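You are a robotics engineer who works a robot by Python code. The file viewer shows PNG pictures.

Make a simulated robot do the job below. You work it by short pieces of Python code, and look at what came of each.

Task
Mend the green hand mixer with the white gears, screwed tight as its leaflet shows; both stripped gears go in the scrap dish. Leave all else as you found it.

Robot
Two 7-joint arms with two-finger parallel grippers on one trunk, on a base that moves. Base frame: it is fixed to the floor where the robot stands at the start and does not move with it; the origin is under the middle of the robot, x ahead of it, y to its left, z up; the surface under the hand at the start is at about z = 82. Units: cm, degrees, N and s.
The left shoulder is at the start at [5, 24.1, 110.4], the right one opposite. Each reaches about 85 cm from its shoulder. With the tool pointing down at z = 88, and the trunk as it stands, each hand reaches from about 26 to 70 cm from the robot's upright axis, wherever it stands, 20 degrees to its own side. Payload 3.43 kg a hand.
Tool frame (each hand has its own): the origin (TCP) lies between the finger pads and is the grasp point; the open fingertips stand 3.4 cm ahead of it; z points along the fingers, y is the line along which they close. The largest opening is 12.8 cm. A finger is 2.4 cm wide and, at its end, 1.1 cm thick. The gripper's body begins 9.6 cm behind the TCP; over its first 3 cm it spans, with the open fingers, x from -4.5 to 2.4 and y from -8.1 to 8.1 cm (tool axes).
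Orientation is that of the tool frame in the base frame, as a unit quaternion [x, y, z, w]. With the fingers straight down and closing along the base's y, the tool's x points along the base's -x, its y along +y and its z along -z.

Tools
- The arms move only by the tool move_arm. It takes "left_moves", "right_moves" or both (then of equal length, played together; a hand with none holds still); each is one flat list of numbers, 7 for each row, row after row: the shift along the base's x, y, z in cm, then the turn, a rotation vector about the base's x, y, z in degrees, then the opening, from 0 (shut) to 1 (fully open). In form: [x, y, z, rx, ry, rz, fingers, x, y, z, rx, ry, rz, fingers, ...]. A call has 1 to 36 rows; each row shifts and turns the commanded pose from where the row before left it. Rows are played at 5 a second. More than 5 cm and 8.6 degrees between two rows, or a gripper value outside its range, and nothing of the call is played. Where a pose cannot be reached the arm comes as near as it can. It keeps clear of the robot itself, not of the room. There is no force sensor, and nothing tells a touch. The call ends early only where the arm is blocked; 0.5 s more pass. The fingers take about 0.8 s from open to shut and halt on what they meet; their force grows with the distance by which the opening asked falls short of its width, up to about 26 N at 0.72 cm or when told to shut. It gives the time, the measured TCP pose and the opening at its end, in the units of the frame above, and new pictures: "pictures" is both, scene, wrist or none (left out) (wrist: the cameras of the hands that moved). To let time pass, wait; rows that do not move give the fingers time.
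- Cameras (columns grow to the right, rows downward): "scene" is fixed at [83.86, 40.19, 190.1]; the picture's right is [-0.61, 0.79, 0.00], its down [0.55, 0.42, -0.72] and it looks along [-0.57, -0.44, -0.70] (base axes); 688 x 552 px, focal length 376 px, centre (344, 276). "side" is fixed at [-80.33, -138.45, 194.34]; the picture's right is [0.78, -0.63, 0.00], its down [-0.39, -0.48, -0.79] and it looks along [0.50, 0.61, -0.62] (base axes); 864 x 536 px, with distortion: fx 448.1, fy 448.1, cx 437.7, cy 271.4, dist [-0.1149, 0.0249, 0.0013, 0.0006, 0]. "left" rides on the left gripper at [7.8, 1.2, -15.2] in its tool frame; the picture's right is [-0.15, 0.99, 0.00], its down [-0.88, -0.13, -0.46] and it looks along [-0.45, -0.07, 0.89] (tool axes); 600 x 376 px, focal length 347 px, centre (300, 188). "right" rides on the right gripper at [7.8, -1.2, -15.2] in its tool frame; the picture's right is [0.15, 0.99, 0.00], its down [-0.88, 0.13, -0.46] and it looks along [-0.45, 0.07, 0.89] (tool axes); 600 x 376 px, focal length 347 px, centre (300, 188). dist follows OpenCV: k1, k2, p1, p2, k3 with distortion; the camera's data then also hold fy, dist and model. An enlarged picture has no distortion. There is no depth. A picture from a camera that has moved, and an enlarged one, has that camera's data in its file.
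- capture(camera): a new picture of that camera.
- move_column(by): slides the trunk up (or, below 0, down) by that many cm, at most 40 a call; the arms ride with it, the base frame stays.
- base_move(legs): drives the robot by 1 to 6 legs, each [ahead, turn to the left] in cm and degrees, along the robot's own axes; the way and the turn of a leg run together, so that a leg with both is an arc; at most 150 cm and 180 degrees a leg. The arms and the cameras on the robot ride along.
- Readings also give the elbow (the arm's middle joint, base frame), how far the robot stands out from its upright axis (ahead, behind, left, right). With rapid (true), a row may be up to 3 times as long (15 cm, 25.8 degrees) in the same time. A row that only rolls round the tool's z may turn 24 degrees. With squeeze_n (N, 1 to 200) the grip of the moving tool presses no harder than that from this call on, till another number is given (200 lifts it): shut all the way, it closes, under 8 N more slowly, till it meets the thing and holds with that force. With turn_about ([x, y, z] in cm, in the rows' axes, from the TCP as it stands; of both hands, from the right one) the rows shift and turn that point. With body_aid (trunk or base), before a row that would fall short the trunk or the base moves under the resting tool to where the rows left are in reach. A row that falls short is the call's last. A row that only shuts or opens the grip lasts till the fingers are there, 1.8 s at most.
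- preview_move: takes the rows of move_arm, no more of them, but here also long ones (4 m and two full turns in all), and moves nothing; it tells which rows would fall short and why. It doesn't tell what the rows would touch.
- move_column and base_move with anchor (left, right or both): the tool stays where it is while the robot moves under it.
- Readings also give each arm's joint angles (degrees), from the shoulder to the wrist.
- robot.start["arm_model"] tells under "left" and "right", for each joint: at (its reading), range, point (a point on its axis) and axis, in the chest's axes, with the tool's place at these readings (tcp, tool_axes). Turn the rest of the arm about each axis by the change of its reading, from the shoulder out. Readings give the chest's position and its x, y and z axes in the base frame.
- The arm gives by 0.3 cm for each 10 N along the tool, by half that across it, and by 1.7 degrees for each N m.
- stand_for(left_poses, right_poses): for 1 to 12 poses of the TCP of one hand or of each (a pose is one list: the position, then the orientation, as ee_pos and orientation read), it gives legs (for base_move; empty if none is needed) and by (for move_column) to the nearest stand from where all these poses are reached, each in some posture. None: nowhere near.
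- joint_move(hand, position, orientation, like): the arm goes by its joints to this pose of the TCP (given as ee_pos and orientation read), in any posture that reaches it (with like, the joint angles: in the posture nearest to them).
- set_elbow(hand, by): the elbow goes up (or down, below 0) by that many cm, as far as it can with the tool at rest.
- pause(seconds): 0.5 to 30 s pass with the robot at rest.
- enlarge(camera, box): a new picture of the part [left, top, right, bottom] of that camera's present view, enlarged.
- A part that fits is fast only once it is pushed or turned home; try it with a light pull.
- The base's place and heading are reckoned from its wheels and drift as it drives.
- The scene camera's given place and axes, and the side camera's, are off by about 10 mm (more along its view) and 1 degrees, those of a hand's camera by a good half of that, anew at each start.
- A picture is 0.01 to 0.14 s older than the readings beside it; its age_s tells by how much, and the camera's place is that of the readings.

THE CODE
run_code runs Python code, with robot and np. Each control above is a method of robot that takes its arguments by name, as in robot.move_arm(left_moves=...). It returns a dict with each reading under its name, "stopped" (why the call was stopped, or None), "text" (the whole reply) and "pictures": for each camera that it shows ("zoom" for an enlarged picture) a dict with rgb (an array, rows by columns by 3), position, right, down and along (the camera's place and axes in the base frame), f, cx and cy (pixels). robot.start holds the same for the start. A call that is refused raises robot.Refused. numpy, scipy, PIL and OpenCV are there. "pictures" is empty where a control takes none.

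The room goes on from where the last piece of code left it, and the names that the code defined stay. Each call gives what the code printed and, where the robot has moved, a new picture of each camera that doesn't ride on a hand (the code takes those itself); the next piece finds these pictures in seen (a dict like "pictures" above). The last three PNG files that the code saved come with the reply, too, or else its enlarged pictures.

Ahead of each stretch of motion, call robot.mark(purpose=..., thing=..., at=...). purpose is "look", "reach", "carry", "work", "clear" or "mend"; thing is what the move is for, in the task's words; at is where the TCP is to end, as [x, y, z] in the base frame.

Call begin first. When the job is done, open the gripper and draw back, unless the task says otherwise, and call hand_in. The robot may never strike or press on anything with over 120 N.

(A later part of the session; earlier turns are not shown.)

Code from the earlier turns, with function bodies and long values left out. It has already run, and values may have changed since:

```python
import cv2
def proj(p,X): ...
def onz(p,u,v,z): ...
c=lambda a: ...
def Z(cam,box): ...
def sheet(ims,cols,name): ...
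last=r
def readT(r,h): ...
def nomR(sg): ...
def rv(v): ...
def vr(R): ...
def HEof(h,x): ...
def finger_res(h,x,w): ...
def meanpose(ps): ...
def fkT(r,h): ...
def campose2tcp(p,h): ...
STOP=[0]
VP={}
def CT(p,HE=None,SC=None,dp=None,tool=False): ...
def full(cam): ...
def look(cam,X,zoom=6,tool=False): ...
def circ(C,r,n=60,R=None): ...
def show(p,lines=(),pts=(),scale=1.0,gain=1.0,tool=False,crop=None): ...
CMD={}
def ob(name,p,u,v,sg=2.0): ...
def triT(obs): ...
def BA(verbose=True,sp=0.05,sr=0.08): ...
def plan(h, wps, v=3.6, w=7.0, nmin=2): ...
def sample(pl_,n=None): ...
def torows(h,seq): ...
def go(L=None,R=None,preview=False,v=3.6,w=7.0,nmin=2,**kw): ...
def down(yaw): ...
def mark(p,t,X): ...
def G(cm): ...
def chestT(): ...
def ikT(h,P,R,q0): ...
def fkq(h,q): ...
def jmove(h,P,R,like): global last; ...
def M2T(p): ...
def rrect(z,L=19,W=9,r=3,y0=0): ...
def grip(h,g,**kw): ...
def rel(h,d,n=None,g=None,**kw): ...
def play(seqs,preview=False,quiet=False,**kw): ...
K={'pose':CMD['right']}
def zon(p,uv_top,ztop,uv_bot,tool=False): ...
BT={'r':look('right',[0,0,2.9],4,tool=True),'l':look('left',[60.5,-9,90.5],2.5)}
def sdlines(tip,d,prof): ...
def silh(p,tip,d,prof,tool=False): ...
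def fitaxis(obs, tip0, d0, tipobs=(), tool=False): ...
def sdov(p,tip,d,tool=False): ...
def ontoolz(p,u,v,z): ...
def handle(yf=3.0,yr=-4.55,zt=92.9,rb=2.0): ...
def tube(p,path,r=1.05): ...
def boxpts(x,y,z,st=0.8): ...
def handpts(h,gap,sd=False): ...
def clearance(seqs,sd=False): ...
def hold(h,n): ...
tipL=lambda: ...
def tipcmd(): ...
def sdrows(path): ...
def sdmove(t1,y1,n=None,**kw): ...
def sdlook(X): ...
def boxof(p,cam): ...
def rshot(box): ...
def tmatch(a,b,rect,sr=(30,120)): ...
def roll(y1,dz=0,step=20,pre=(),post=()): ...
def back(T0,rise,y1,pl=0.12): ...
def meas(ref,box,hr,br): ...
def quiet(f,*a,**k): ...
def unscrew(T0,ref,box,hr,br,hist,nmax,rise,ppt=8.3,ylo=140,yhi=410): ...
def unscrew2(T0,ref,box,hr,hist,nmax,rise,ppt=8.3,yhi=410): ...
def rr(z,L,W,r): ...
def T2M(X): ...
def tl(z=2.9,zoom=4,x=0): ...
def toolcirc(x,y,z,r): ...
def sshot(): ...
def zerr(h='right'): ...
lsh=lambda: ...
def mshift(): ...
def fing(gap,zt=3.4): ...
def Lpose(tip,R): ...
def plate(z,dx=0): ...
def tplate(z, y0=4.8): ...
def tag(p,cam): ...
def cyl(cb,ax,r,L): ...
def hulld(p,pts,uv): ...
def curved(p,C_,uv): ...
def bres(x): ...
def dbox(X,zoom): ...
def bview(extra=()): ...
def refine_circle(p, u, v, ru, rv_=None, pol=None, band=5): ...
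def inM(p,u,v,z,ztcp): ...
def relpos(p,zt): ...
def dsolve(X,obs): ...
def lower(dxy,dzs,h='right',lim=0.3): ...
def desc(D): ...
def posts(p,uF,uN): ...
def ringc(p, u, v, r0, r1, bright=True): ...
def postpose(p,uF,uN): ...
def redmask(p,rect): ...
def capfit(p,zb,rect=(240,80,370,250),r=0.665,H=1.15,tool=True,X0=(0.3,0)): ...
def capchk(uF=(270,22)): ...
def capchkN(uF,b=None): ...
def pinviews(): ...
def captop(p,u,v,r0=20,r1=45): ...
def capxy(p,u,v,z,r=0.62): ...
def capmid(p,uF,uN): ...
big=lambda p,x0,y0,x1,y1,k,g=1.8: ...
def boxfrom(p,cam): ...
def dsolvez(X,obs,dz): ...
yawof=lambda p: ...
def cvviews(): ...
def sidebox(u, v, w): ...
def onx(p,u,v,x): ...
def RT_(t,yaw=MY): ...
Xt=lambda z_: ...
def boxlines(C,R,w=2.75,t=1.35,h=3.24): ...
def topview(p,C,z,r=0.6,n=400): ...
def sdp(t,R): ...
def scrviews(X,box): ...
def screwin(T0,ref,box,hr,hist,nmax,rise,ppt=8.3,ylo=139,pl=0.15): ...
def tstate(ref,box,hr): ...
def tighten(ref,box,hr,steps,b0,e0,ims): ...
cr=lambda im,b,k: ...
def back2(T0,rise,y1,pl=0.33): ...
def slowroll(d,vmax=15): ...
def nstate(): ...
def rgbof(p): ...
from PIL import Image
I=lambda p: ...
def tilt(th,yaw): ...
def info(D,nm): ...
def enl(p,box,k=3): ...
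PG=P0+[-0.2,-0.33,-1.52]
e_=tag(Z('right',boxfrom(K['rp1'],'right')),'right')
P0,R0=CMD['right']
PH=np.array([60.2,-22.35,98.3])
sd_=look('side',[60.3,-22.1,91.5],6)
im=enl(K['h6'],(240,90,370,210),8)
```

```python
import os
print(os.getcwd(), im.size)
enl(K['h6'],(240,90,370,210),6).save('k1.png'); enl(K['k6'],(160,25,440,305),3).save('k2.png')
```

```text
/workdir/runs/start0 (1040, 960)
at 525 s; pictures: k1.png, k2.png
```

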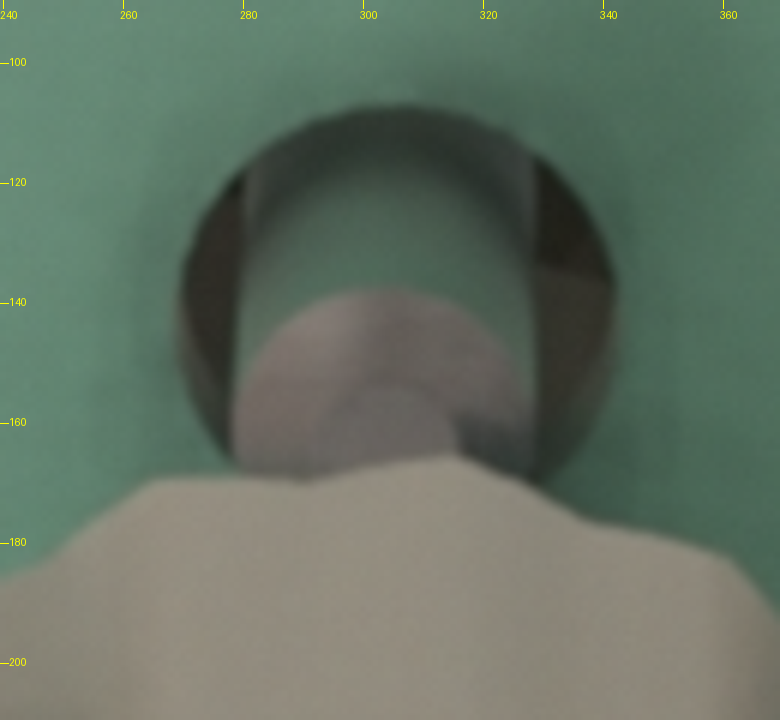

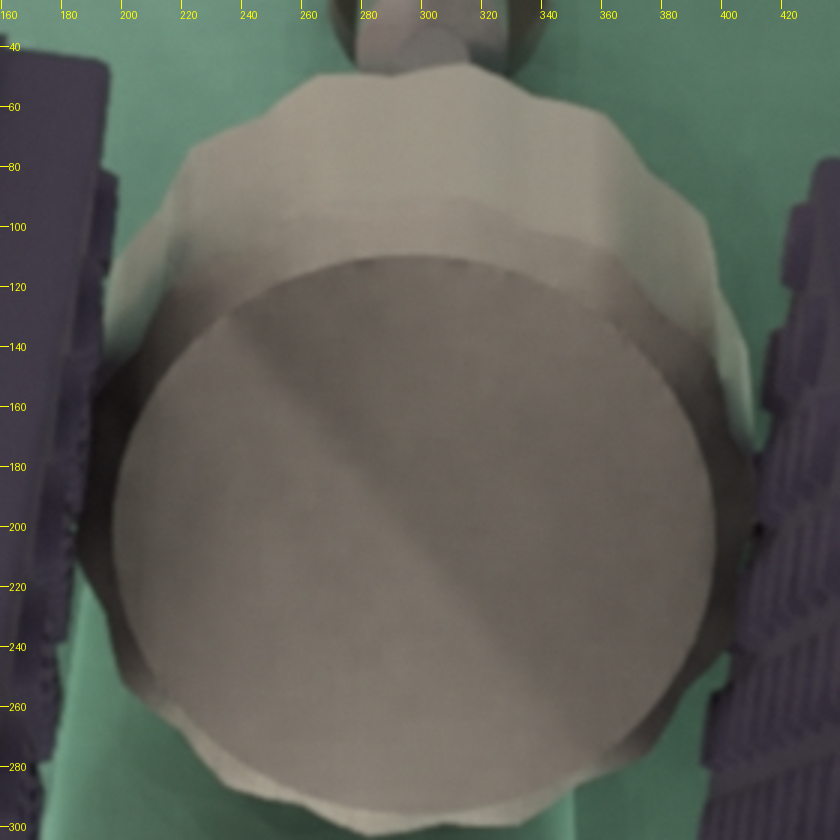

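```python
zb=K['gP'][0][2]-82.0; print('bottom z',zb,K['gP'][0])
k6=K['k6']
for h in (1.2,1.3,1.4,1.5):
    zt=zb-h
    pts=[ontoolz(k6,u,v,zt) for u,v in ((197,202),(398,204),(297,109.5),(297,296),(236,130),(368,131),(215,256),(362,274))]
    pts=np.array(pts); A=np.c_[2*pts[:,:2],np.ones(len(pts))]; s_=np.linalg.lstsq(A,(pts[:,:2]**2).sum(1),rcond=None)[0]
    print('h',h,'top centre',s_[:2],'r',np.sqrt(s_[2]+s_[:2]@s_[:2]))
vb=[(224,73),(265,49),(315,45),(361,62),(395,96),(409,144),(196,115)]
pts=np.array([ontoolz(k6,u,v,zb) for u,v in vb]); A=np.c_[2*pts[:,:2],np.ones(len(pts))]; s_=np.linalg.lstsq(A,(pts[:,:2]**2).sum(1),rcond=None)[0]
print('bottom centre',s_[:2],'R',np.sqrt(s_[2]+s_[:2]@s_[:2]),np.linalg.norm(pts[:,:2]-s_[:2],axis=1))
cm=CT(K['h6'])
print('hole',onz(cm,305.5,141.5,89.07),onz(cm,269.5,141.5,89.07)-onz(cm,342,141.5,89.07))
for z in (89.8,89.9,90.07): print('tip',z,onz(cm,303.5,165,z),'chamfer base',onz(cm,303,161.5,z-0.15),onz(cm,278,161.5,z-.15)-onz(cm,328.5,161.5,z-.15))
# the knob where it was seated at the start
for z in (90.5,90.6): print('orig knob',onz(CT(K['r0']),295.5,203.5,z))
sd_=look('side',[60.25,-22.0,90.0],12); show(sd_,pts=[[60.2,-22.0,89.07],[60.2,-22.0,90.07]]).save('k1.png')
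```

```text
bottom z 4.1384645114966645 [ 57.981 -37.15   86.138]
h 1.2 top centre [-0.1    0.003] r 0.9554261170617094
h 1.3 top centre [-0.061 -0.001] r 0.9502431996647731
h 1.4 top centre [-0.021 -0.006] r 0.9450602822678374
h 1.5 top centre [ 0.019 -0.01 ] r 0.9398773648709012
bottom centre [ 0.006 -0.006] R 1.0897149198166909 [1.087 1.092 1.089 1.088 1.093 1.088 1.091]
hole [ 60.182 -21.933  89.07 ] [0.881 0.121 0.   ]
tip 89.8 [ 60.192 -21.864  89.8  ] chamfer base [ 60.199 -21.86   89.65 ] [0.602 0.083 0.   ]
tip 89.9 [ 60.195 -21.896  89.9  ] chamfer base [ 60.202 -21.891  89.75 ] [0.6   0.083 0.   ]
tip 90.07 [ 60.201 -21.95   90.07 ] chamfer base [ 60.208 -21.944  89.92 ] [0.595 0.082 0.   ]
orig knob [ 60.297 -22.042  90.5  ]
orig knob [ 60.302 -22.082  90.6  ]
at 525 s; pictures: k1.png
```

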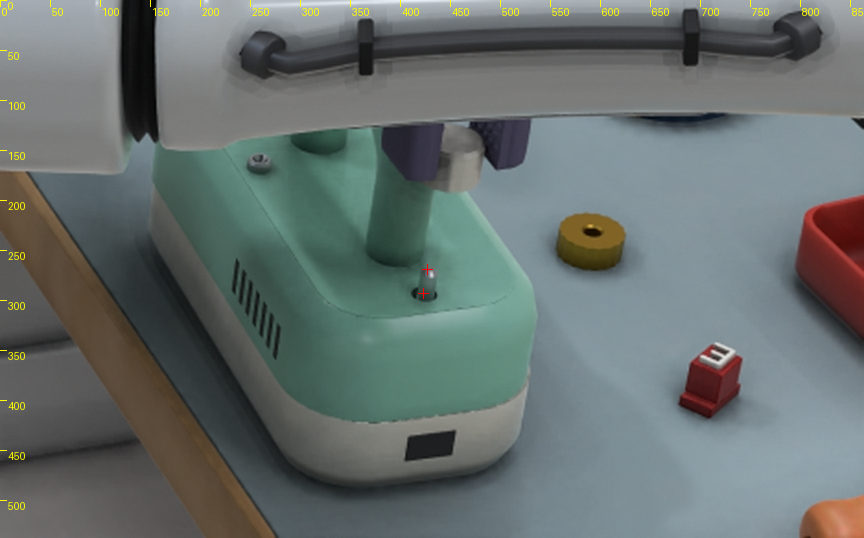

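```python
K['hf']=full('right')
P0,R0=CMD['right']; P1=P0+[-0.04,0.26,-3.65]
play({'right':sample(plan('right',[(P0+[-0.04,0.26,-1.8],R0,0,1.1),(P1,R0,0,1.0)]))+[(P1,R0,0)]})
print(VP.get(('right',STOP[0])))
K['l']=tag(Z('right',[220,75,370,169]),'right'); print(VP[('right',STOP[0])][0])
sd_=look('side',[60.25,-22.0,90.0],12)
# predict the new picture from the hover picture over the cover's top plane
def warp_plane(pa,pb,z):
    ca,cb=CT(pa),CT(pb); uv=np.array([[100,50],[500,50],[500,330],[100,330]],float)
    ub=np.array([proj(cb,onz(ca,u,v,z)) for u,v in uv]); Hm=cv2.getPerspectiveTransform(uv.astype(np.float32),ub.astype(np.float32))
    q=dict(pb); q['rgb']=cv2.warpPerspective(np.ascontiguousarray(pa['rgb']),Hm,(600,376),flags=cv2.INTER_CUBIC); return q
wq=warp_plane(K['h'],K['l'],89.07)
sheet([I(wq),I(K['l']),I(sd_).crop((130,80,730,456))],2,'a.png')
```

```text
right n 5 t 526.3 pos [ 60.226 -21.984  94.78 ] err [0.066 0.106 0.13 ] [ 0.158  0.034 -0.14 ] gap 2.13 q [94, 26, -90, 120, 94, -90, 2]
None
[ 60.145 -21.974  94.755]
at 526 s; pictures: scene, side, a.png
```

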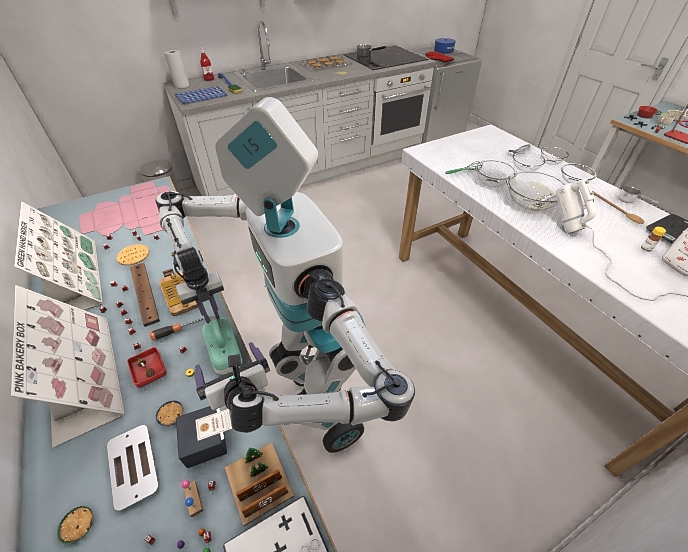

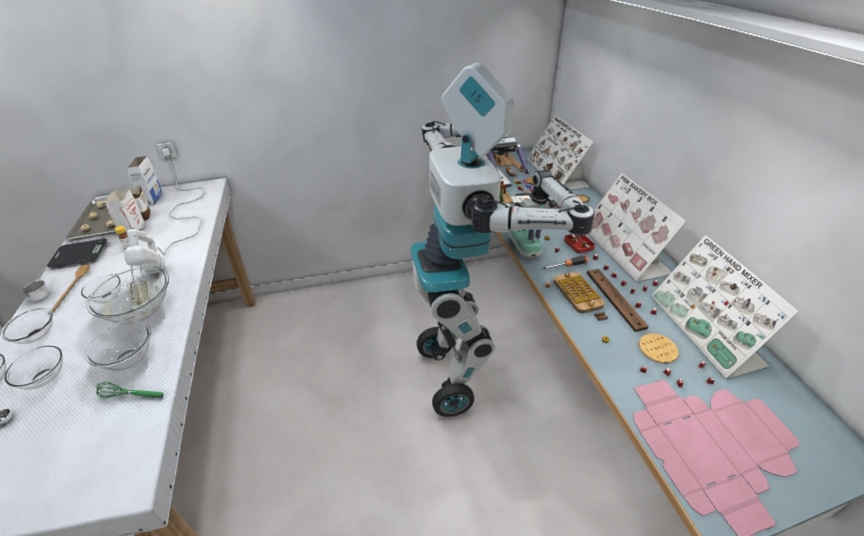

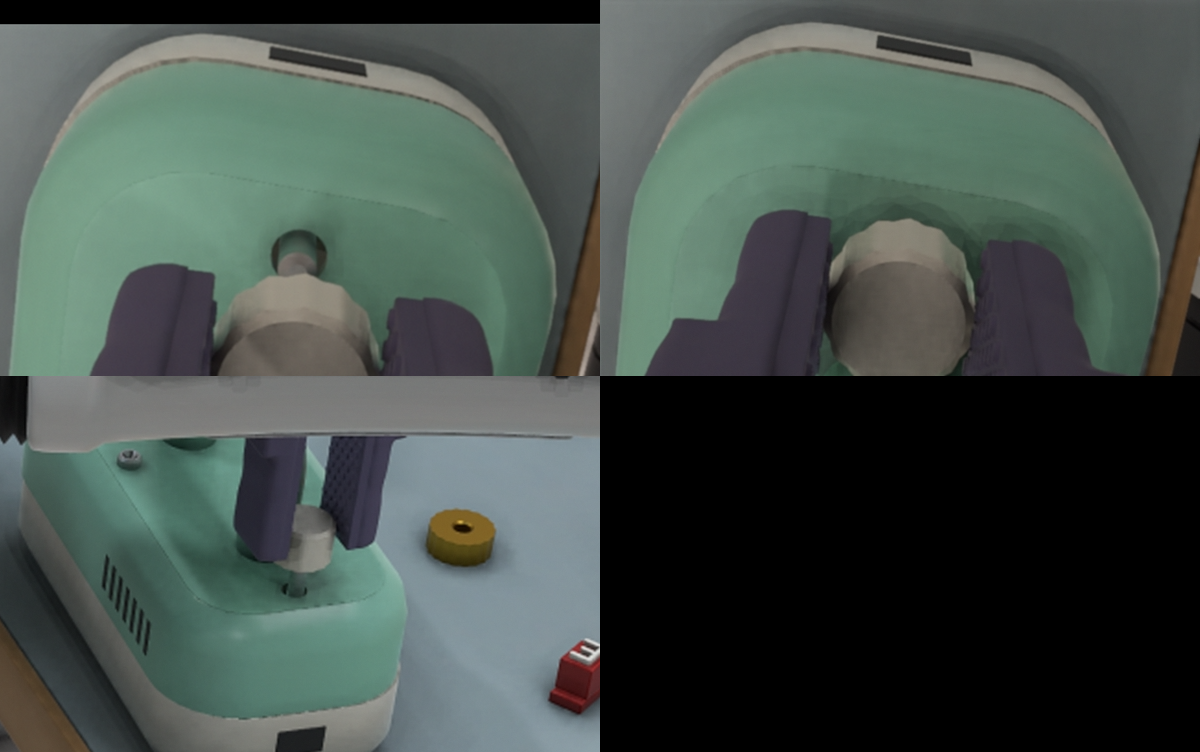

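```python
def relpose(pa,pb,feats,sr=(25,25)):
    obs=[];Xs=[]
    for rect,z in feats:
        wq=warp_plane(pa,pb,z); m=tmatch(wq,pb,rect,sr); X=onz(CT(pb),(rect[0]+rect[2])/2,(rect[1]+rect[3])/2,z)
        d,_=dsolvez(X,[(pb,m[0],m[1],1)],0); print(rect,z,m,'apparent shift of the mixer',d,X); obs.append(d)
    return np.array(obs)
o=relpose(K['h'],K['l'],[((255,38,385,85),83.6),((90,45,230,110),84.6),((110,160,260,205),89.07),((400,80,520,160),84.6)])
print(readT(last,'right')[0],fkT(last,'right')[0])
```

```text
(255, 38, 385, 85) 83.6 [ 4.955 -4.733  0.979] apparent shift of the mixer [-0.08 -0.1 ] [ 60.083 -23.888  83.6  ]
(90, 45, 230, 110) 84.6 [ 4.392 -4.96   0.977] apparent shift of the mixer [-0.072 -0.1  ] [ 62.963 -23.408  84.6  ]
(110, 160, 260, 205) 89.07 [-25.    -25.      0.781] apparent shift of the mixer [ 0.423 -0.344] [ 62.086 -22.871  89.07 ]
(400, 80, 520, 160) 84.6 [ 5.403 -5.296  0.992] apparent shift of the mixer [-0.081 -0.11 ] [ 57.405 -23.39   84.6  ]
[ 60.226 -21.984  94.78 ] [ 60.175 -21.889  94.723]
at 526 s; pictures: none, as the robot has not moved
```

```python
mark('work','white knob',[60.15,-22.0,93.2])
ok=lower((-0.03,-0.06),[0.85,0.55],lim=0.32)
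K['p1']=tag(Z('right',boxfrom(K['rp1'],'right')),'right'); sd_=look('side',[60.25,-22.0,90.0],12)
print(ok,VP[('right',STOP[0])][0])
sheet([I(K['h2']),I(K['p1']),I(sd_).crop((280,160,580,348)).resize((600,376),Image.BICUBIC)],2,'a.png')
```

```text
z 93.80 zerr 0.08
z 93.25 zerr 0.18
True [ 60.28  -22.082  93.427]
at 528 s; pictures: scene, side, a.png
```

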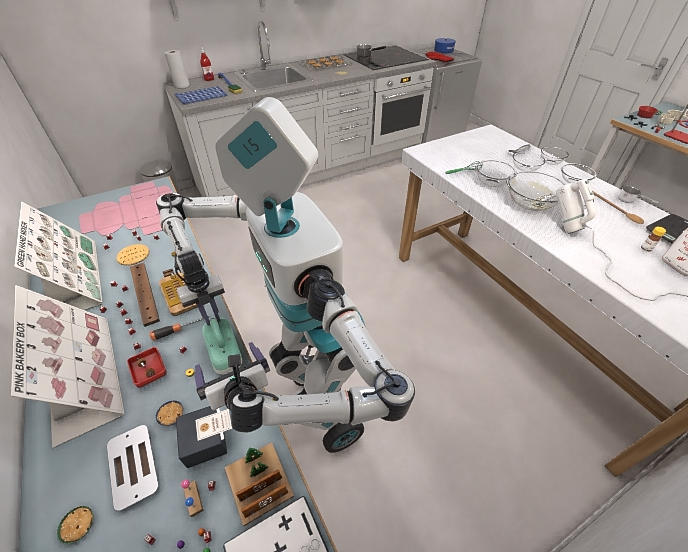

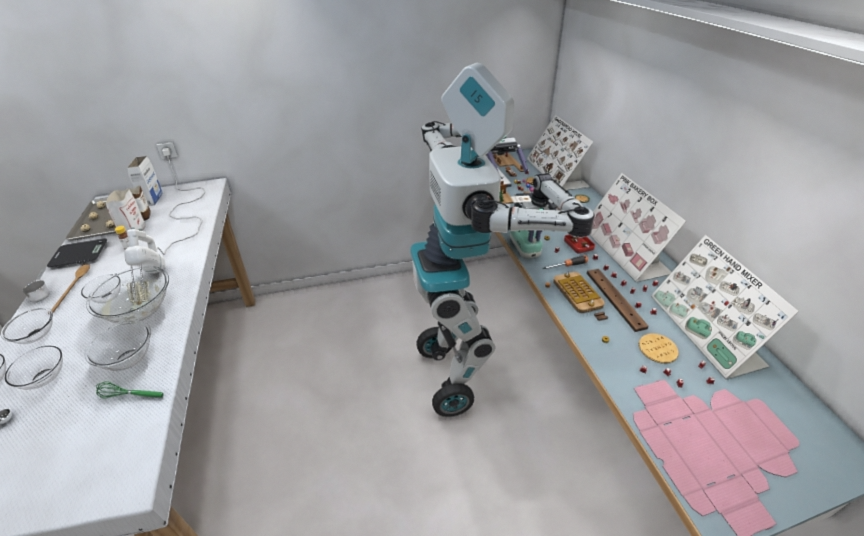

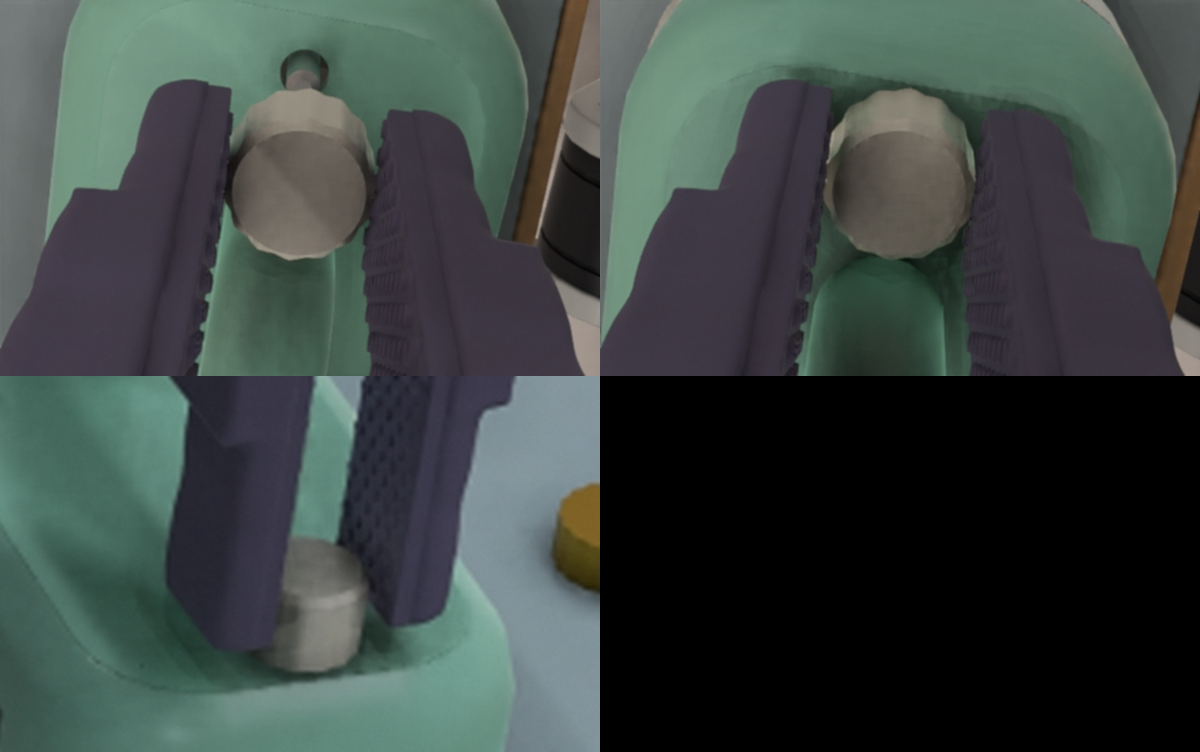

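```python
ok=lower((0,0),[0.45],lim=0.7); print(VP.get(('right',STOP[0])),readT(last,'right')[0],fkT(last,'right')[0])
K['p2']=tag(Z('right',[220,75,370,169]),'right')
ok=lower((0,0),[0.4],lim=0.9); print(readT(last,'right')[0],fkT(last,'right')[0])
K['p3']=tag(Z('right',[220,75,370,169]),'right')
print('cover shift',tmatch(K['p2'],K['p3'],(255,38,385,85),(15,15)),'knob',tmatch(K['p2'],K['p3'],(240,215,365,330),(15,15)))
K['p4']=tag(Z('right',boxfrom(K['r0'],'right')),'right'); sd_=look('side',[60.25,-22.0,90.0],12)
sheet([I(K['r0']),I(K['p4']),I(K['p3']),I(sd_).crop((280,160,580,348)).resize((600,376),Image.BICUBIC)],2,'a.png')
```

```text
z 92.80 zerr 0.55
None [ 60.27  -22.008  93.34 ] [ 60.263 -21.954  93.35 ]
z 92.40 zerr 0.96
[ 60.27  -22.008  93.34 ] [ 60.231 -22.186  93.375]
cover shift [0.515 0.064 0.998] knob [-0.002 -0.     0.999]
at 529 s; pictures: scene, side, a.png
```

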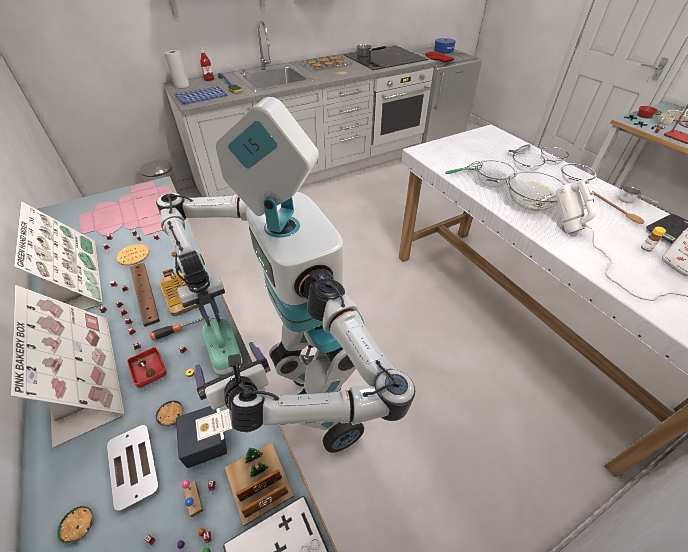

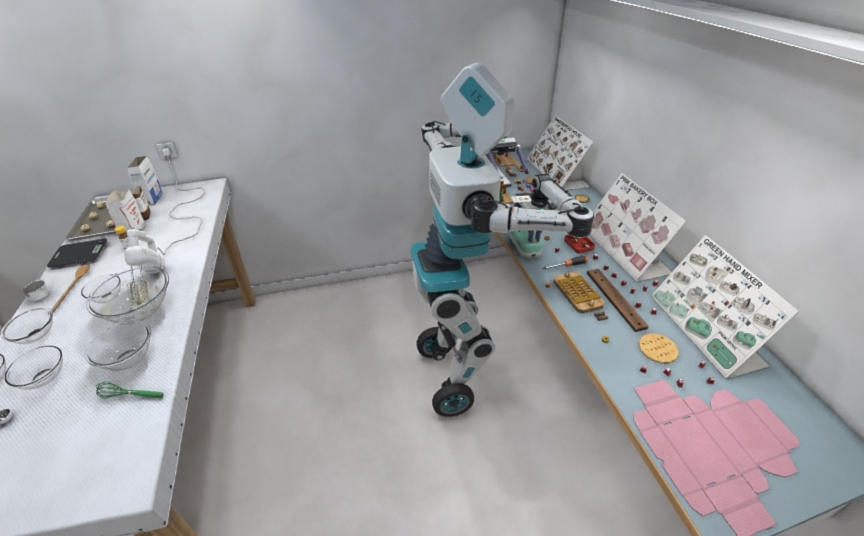

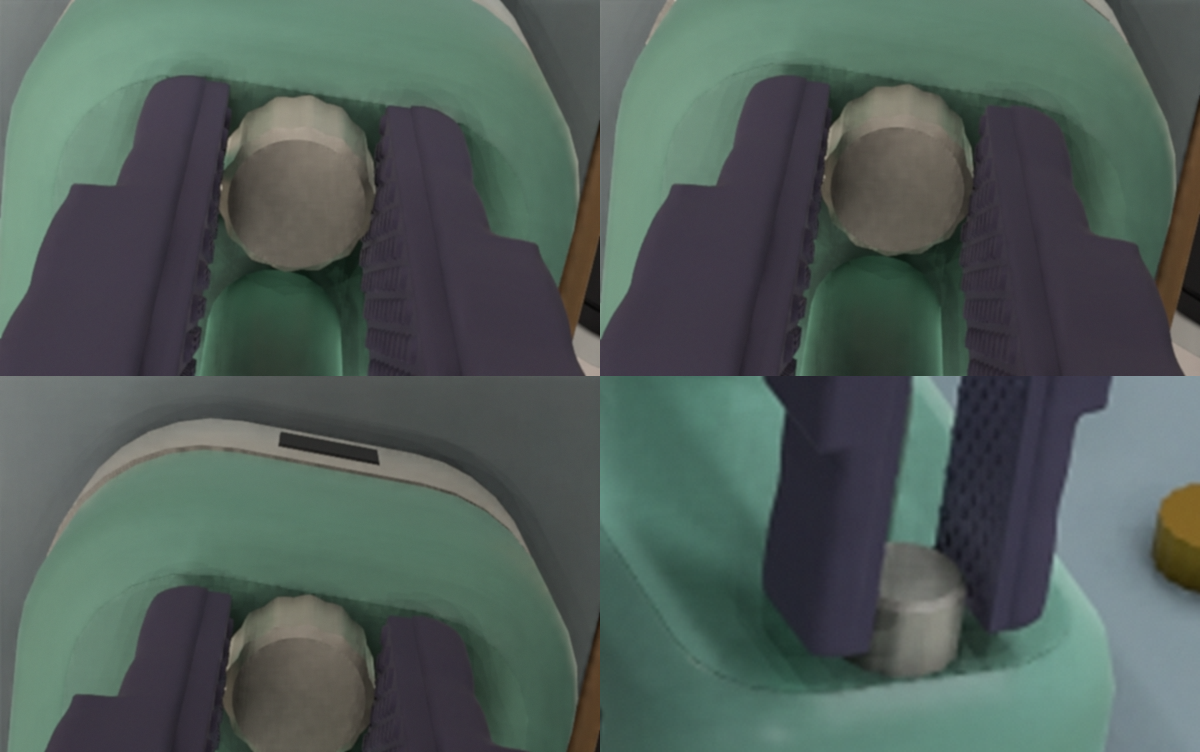

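```python
for nm,rect in (('crease',(235,75,380,94)),('knob',(240,120,360,250)),('handle',(225,275,335,340)),('rear',(20,60,130,170))):
    print(nm,tmatch(K['r0'],K['p4'],rect,(10,22)))
P0,R0=CMD['right']; P1=np.array([P0[0],P0[1],93.1])
PBg=np.array([58.05,-42.3,85.87])
mark('clear','white knob',P1+[0,0,3])
play({'right':[((P0+P1)/2,R0,0),(P1,R0,0),(P1,R0,0),(P1,R0,G(3.4))]})
K['o']=tag(Z('right',boxfrom(K['r0'],'right')),'right')
mark('reach','orange button',PBg)
wp=[(P1+[0,-0.1,2.4],R0,G(3.4),1.5),([59.6,-29,95.8],R0,G(3.4)),([58.3,-40.0,92.0],R0,G(3.3)),(PBg+[0,0,1.9],R0,G(3.2),2.0)]
rows=sample(plan('right',wp)); print(np.array([P for P,R,g in rows]).round(1))
play({'right':rows})
e_=tag(Z('right',boxfrom(BT['rp1'],'right')),'right'); sd_=look('side',[60.25,-22.0,90.0],12)
sheet([I(K['o']),I(sd_).crop((130,80,730,456)),I(BT['rp1']),I(e_)],2,'a.png')
```

```text
crease [ -2.206 -12.038   0.977]
knob [  0.318 -12.668   0.969]
handle [  0.747 -14.275   0.977]
rear [ 6.088 -8.785  0.965]
right n 4 t 530.7 pos [ 60.14  -21.913  93.15 ] err [0.01  0.237 0.05 ] [-0.062 -0.096 -0.14 ] gap 3.39 q [92, 26, -91, 120, 92, -89, 2]
[[ 60.1 -22.2  93.6]
 [ 60.1 -22.2  95. ]
 [ 60.1 -22.9  95.6]
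 [ 59.8 -27.2  95.8]
 [ 59.4 -31.2  95.6]
 [ 58.9 -35.2  94.5]
 [ 58.5 -38.6  93. ]
 [ 58.2 -40.5  91.4]
 [ 58.1 -41.8  89.7]
 [ 58.1 -42.3  88.3]
 [ 58.  -42.3  87.8]]
right n 11 t 533.7 pos [ 58.044 -42.208  87.78 ] err [-0.006  0.092  0.01 ] [-0.158 -0.034  0.018] gap 4.7 q [85, 69, -95, 134, 82, -84, -27]
at 534 s; pictures: scene, side, a.png
```

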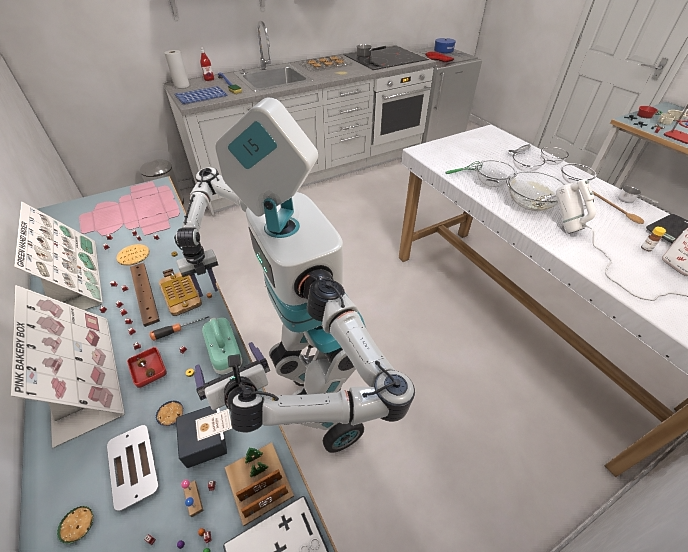

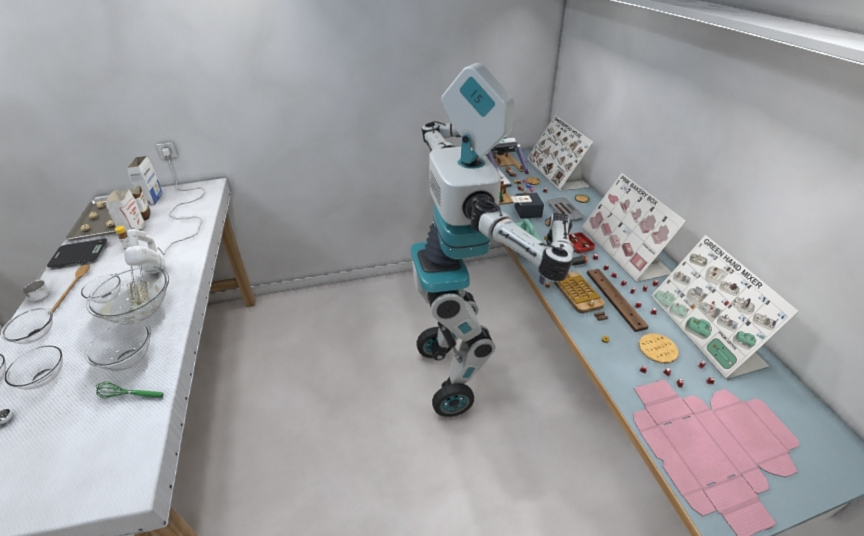

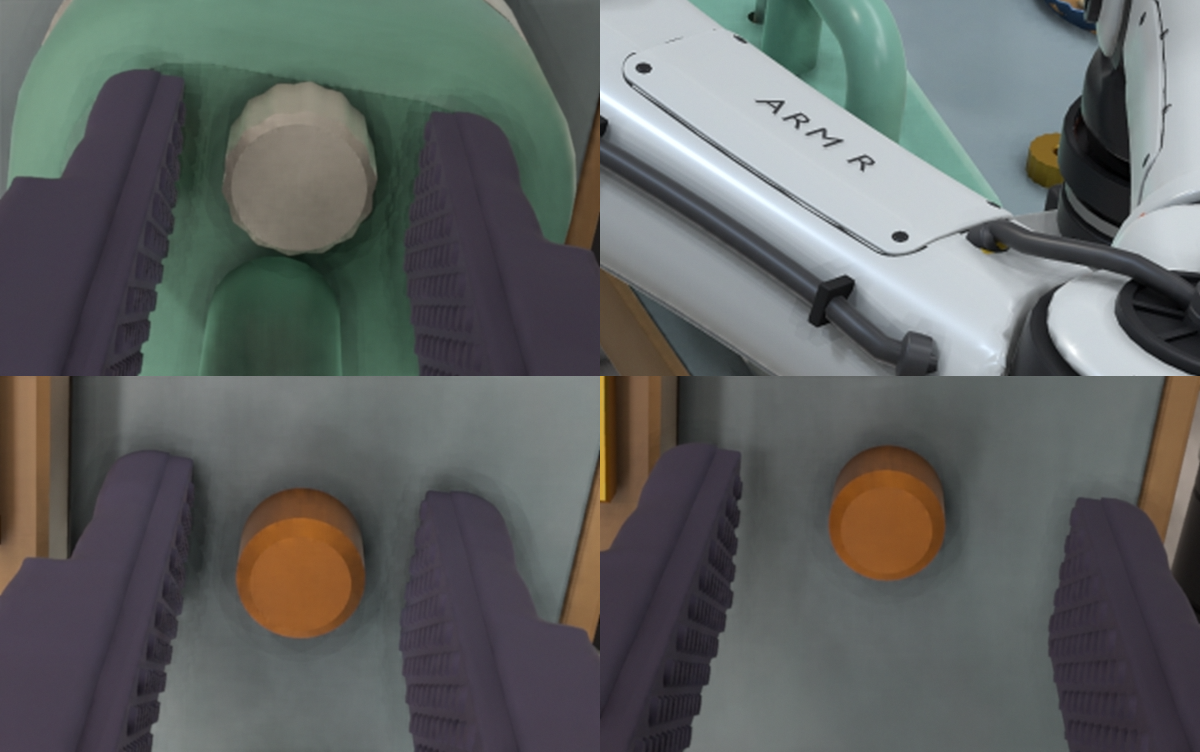

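```python
for nm,p,u,v in (('rp1',BT['rp1'],299.5,206),('now',e_,286,151.5)):
    X=onz(CT(p),u,v,83.55); print(nm,X,X-VP[('right',p['stop'])][0])
Xb=onz(CT(e_),286,151.5,83.55); Pv=VP[('right',STOP[0])][0]
P0,R0=CMD['right']; dxy=(Xb-Pv)[:2]; PG=P0+[dxy[0],dxy[1],85.85-Pv[2]]; print(dxy,PG)
play({'right':[(P0+(PG-P0)*[0.6,0.6,0.25],R0,G(3.6)),(P0+(PG-P0)*[1,1,0.6],R0,G(3.0)),(P0+(PG-P0)*[1,1,0.9],R0,G(3.0)),(PG,R0,G(3.0))]})
e_=tag(Z('right',boxfrom(BT['rp1'],'right')),'right')
sheet([I(BT['rp1']),I(e_)],2,'a.png')
```

```text
rp1 [ 58.104 -42.229  83.55 ] [ 0.006 -0.08  -2.049]
now [ 58.276 -42.217  83.55 ] [ 0.23  -0.037 -4.242]
[ 0.23  -0.037] [ 58.28  -42.337  85.828]
right n 4 t 535.3 pos [ 58.414 -42.152  85.82 ] err [ 0.134  0.185 -0.008] [-0.096  0.062  0.018] gap 3.0 q [82, 68, -97, 132, 79, -82, -27]
at 535 s; pictures: scene, side, a.png
```

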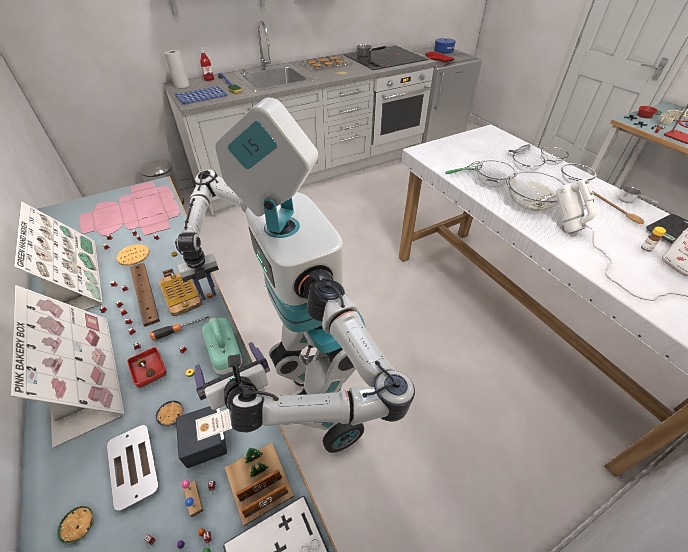

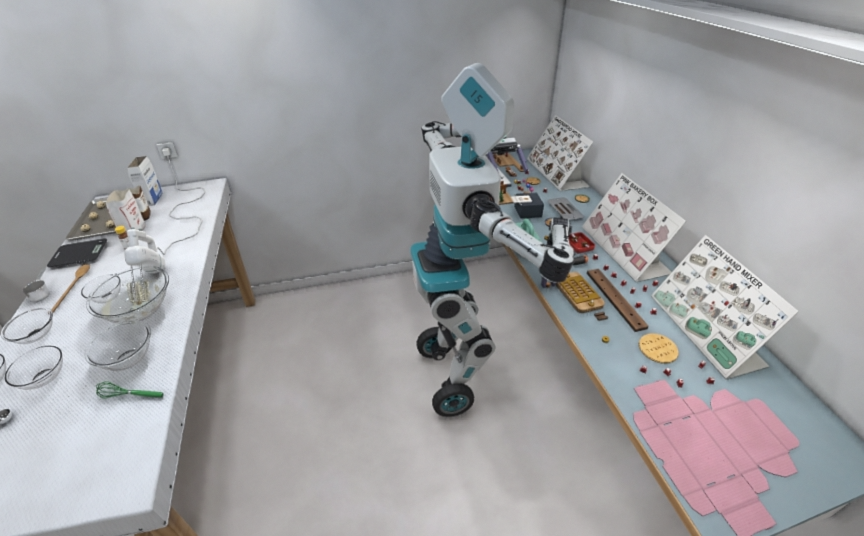

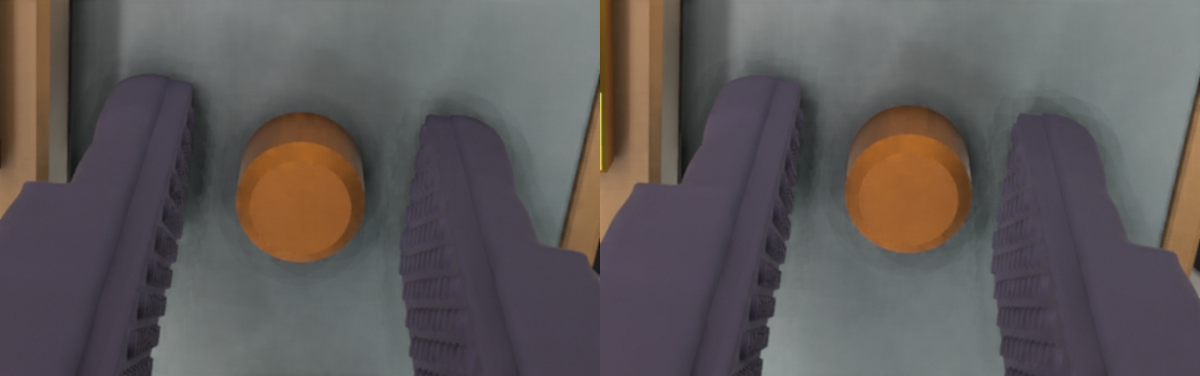

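```python
grip('right',0)
BT['g']=tag(Z('right',boxfrom(BT['rp1'],'right')),'right'); BT['gP']=VP[('right',STOP[0])]
P0,R0=CMD['right']; PH=np.array([60.8,-9.1,97.9])
mark('carry','orange button',[60.85,-9.0,93.2])
wp=[(P0+[0,0.3,2.5],R0,0,1.6),([59.0,-33,97.0],R0,0),([60.0,-21,101.3],R0,0),([60.7,-11.0,101.0],R0,0),(PH+[0,0,1.6],R0,0,1.8),(PH,R0,0,1.3)]
rows=sample(plan('right',wp)); print(np.array([P for P,R,g in rows]).round(1))
play({'right':rows})
BT['h']=tag(Z('right',[220,75,370,169]),'right'); BT['h6']=tag(Z('right',[245,102,345,164.67]),'right'); BT['k6']=tag(Z('right',[245,122,345,184.67]),'right'); BT['hl']=look('left',[60.85,-9.0,92],6)
sheet([I(BT['g']),show(BT['h'],pts=[[60.9,-9.0,90.3],[60.9,-9.0,89.07]]),I(BT['k6']),show(BT['hl'],pts=[[60.9,-9.0,90.3],[60.9,-9.0,89.07]])],2,'a.png')
```

```text
right n 1 t 536.1 pos [ 58.414 -42.152  85.83 ] err [0.134 0.185 0.002] [-0.096  0.062  0.018] gap 1.72 q [82, 68, -97, 132, 79, -82, -27]
[[ 58.3 -42.3  86.2]
 [ 58.3 -42.2  87.6]
 [ 58.3 -41.2  90. ]
 [ 58.6 -38.1  93.3]
 [ 58.9 -34.2  96.2]
 [ 59.2 -30.6  98.3]
 [ 59.5 -26.7 100.1]
 [ 59.9 -22.6 101.2]
 [ 60.2 -18.3 101.3]
 [ 60.5 -13.6 101.2]
 [ 60.7 -10.5 100.9]
 [ 60.8  -9.1  99.4]
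 [ 60.8  -9.1  98.3]
 [ 60.8  -9.1  97.9]]
right n 14 t 539.4 pos [60.812 -9.015 98.04 ] err [0.012 0.085 0.14 ] [-0.096  0.062  0.018] gap 1.72 q [99, 2, -89, 98, 99, -90, 5]
at 539 s; pictures: scene, side, a.png
```

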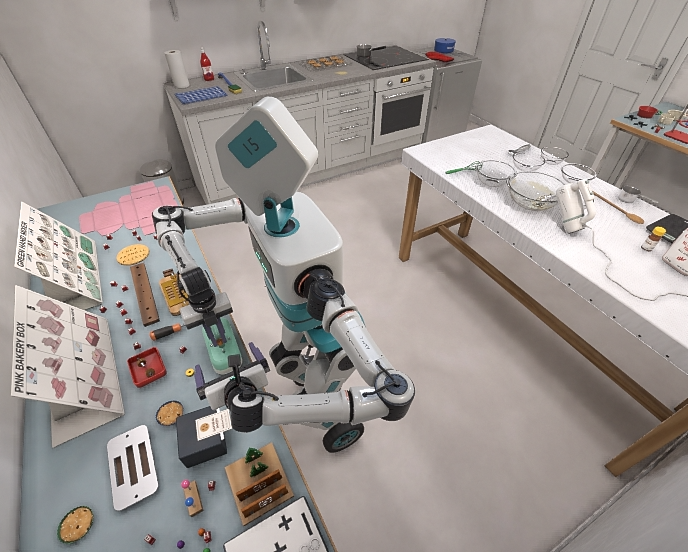

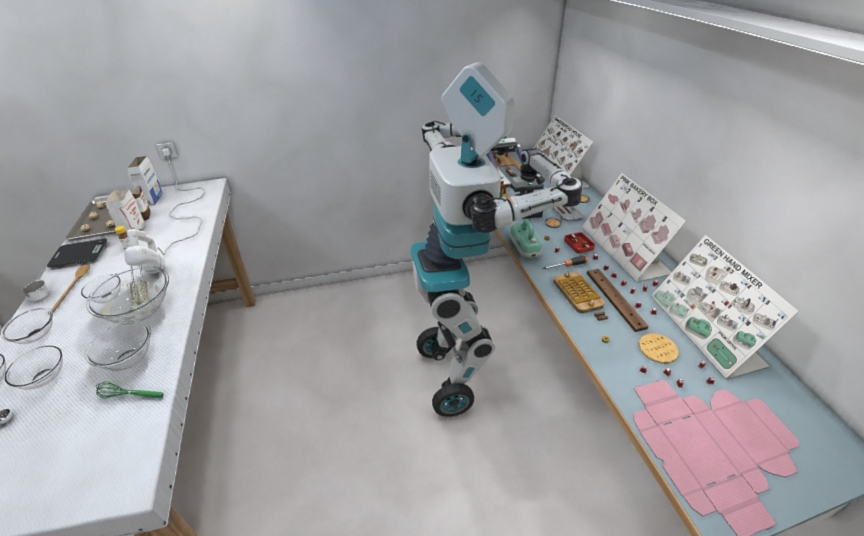

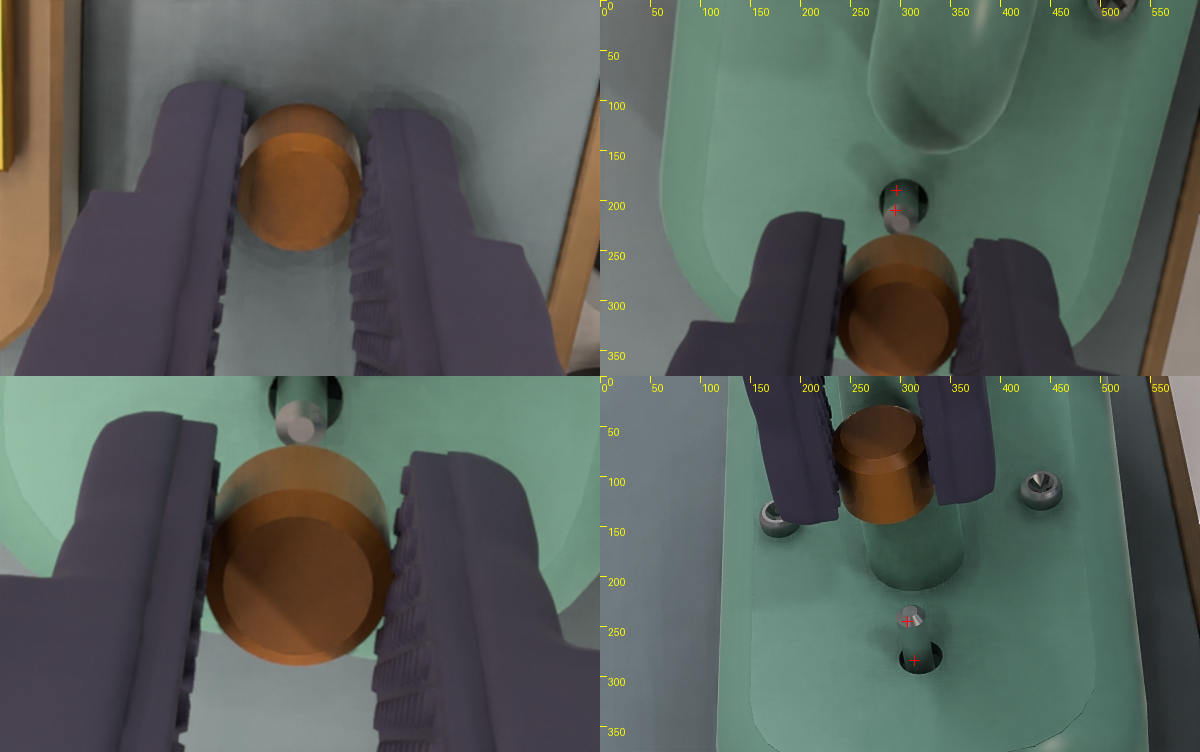

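```python
enl(BT['k6'],(190,10,410,300),3).save('k1.png'); enl(BT['hl'],(215,15,355,310),3).save('k2.png')
zb=BT['gP'][0][2]-82.0; print('zb',zb,VP[('right',STOP[0])][0])
k6=BT['k6']
for h in (1.4,1.5,1.6): print(h,'top',ontoolz(k6,298,210,zb-h),ontoolz(k6,223,210,zb-h)-ontoolz(k6,373,210,zb-h))
print('hole R',onz(CT(BT['h']),303.5,202,89.07),'hole L',onz(CT(BT['hl']),320,281,89.07))
for z in (90.2,90.3,90.4,90.5): print(z,'tip R',onz(CT(k6),301,53,z),'L',onz(CT(BT['hl']),309.5,235.5,z))
print('tri tip',triT([(k6,301,53),(BT['hl'],309.5,235.5)]),'hole',triT([(BT['h'],303.5,202),(BT['hl'],320,281)]),'button top',triT([(k6,298,210),(BT['hl'],278,57)]))
```

```text
zb 3.8533286653081262 [60.787 -8.921 97.988]
1.4 top [ 0.035 -0.013  2.453] [-0.192 -1.375  0.   ]
1.5 top [ 0.075 -0.017  2.353] [-0.191 -1.368  0.   ]
1.6 top [ 0.116 -0.022  2.253] [-0.19 -1.36  0.  ]
hole R [60.748 -8.806 89.07 ] hole L [60.788 -9.064 89.07 ]
90.2 tip R [60.785 -8.762 90.2  ] L [60.851 -9.344 90.2  ]
90.3 tip R [60.788 -8.793 90.3  ] L [60.845 -9.254 90.3  ]
90.4 tip R [60.792 -8.825 90.4  ] L [60.84  -9.164 90.4  ]
90.5 tip R [60.795 -8.857 90.5  ] L [60.834 -9.073 90.5  ]
tri tip (array([60.812, -8.913, 90.679]), [0.010839594534038438, 0.01083959453401939]) hole (array([60.766, -8.873, 89.293]), [0.010080675529152951, 0.010080675529180478]) button top (array([60.802, -8.963, 95.549]), [0.004454703042429504, 0.004454703042412493])
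at 539 s; pictures: k1.png, k2.png
```

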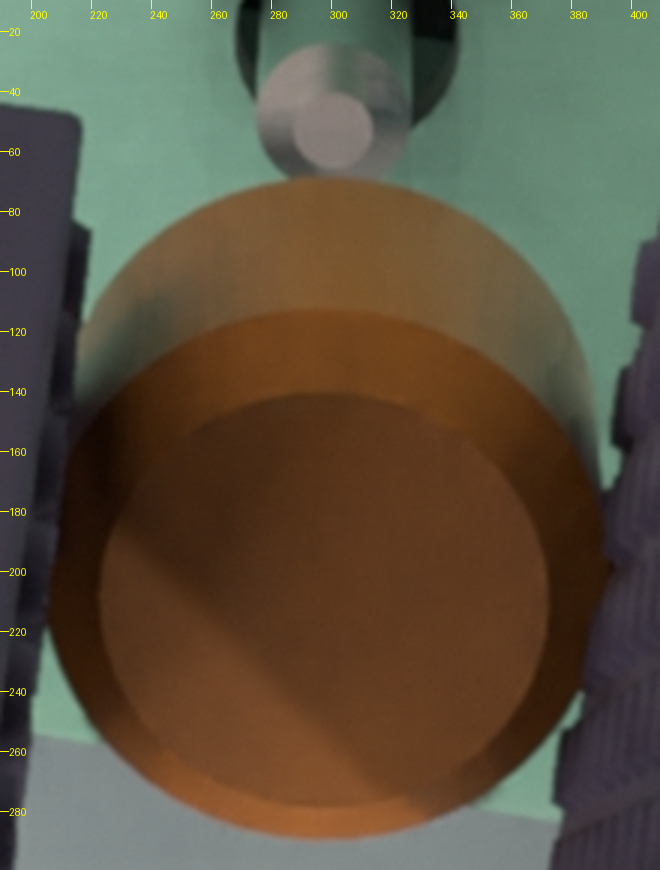

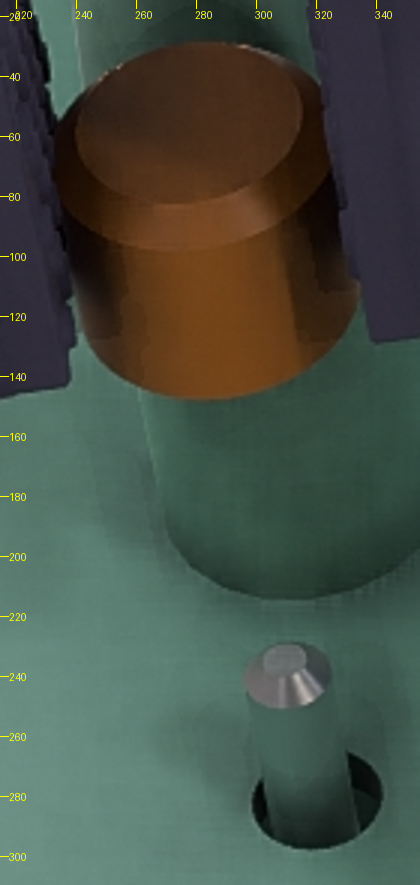

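```python
def stemh(p,tip,hole,z0):
    Xh=onz(CT(p),*hole,z0); zs=np.arange(z0+0.5,z0+2.5,0.01); ds=[np.linalg.norm((onz(CT(p),*tip,z)-Xh)[:2]) for z in zs]; return zs[int(np.argmin(ds))]-z0,min(ds)
print('stem height at start',stemh(BT['l2'],(307,221),(324,276),89.15),'now',stemh(BT['hl'],(309.5,234.5),(320,281),89.29))
P0,R0=CMD['right']; P1=P0+[0.01,0.05,-2.9]
play({'right':sample(plan('right',[(P1,R0,0,1.0)]))+[(P1,R0,0)]})
BT['ll']=tag(Z('left',boxfrom(BT['hl'],'left')),'left'); BT['lr']=tag(Z('right',[220,75,370,169]),'right'); BT['k6b']=tag(Z('right',[245,122,345,184.67]),'right')
print(VP[('right',STOP[0])][0],VP[('left',STOP[0])][0],VP[('left',BT['hl']['stop'])][0])
print('mixer in left cam',tmatch(BT['hl'],BT['ll'],(410,85,475,145),(15,15)),'hole',tmatch(BT['hl'],BT['ll'],(290,275,350,305),(15,15)))
mb=tmatch(BT['hl'],BT['ll'],(236,26,325,110),(40,150)); print('button',mb)
sheet([I(BT['ll']),I(BT['lr'])],2,'a.png'); enl(BT['ll'],(225,100,375,320),4).save('k2.png')
```

```text
stem height at start (np.float64(1.3000000000004093), np.float64(0.017077793694721222)) now (np.float64(1.4600000000004911), np.float64(0.04122173535083868))
right n 4 t 540.3 pos [60.88  -8.677 94.96 ] err [ 0.07   0.373 -0.04 ] [-0.096  0.062  0.018] gap 1.72 q [96, 1, -92, 99, 96, -88, 6]
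[60.833 -8.737 94.903] [ 60.694   9.861 108.88 ] [ 60.694   9.865 108.89 ]
mixer in left cam [-0.139 -0.281  0.983] hole [-0.412 -0.048  0.953]
button [ 18.058 116.353   0.934]
at 540 s; pictures: scene, side, a.png, k2.png
```

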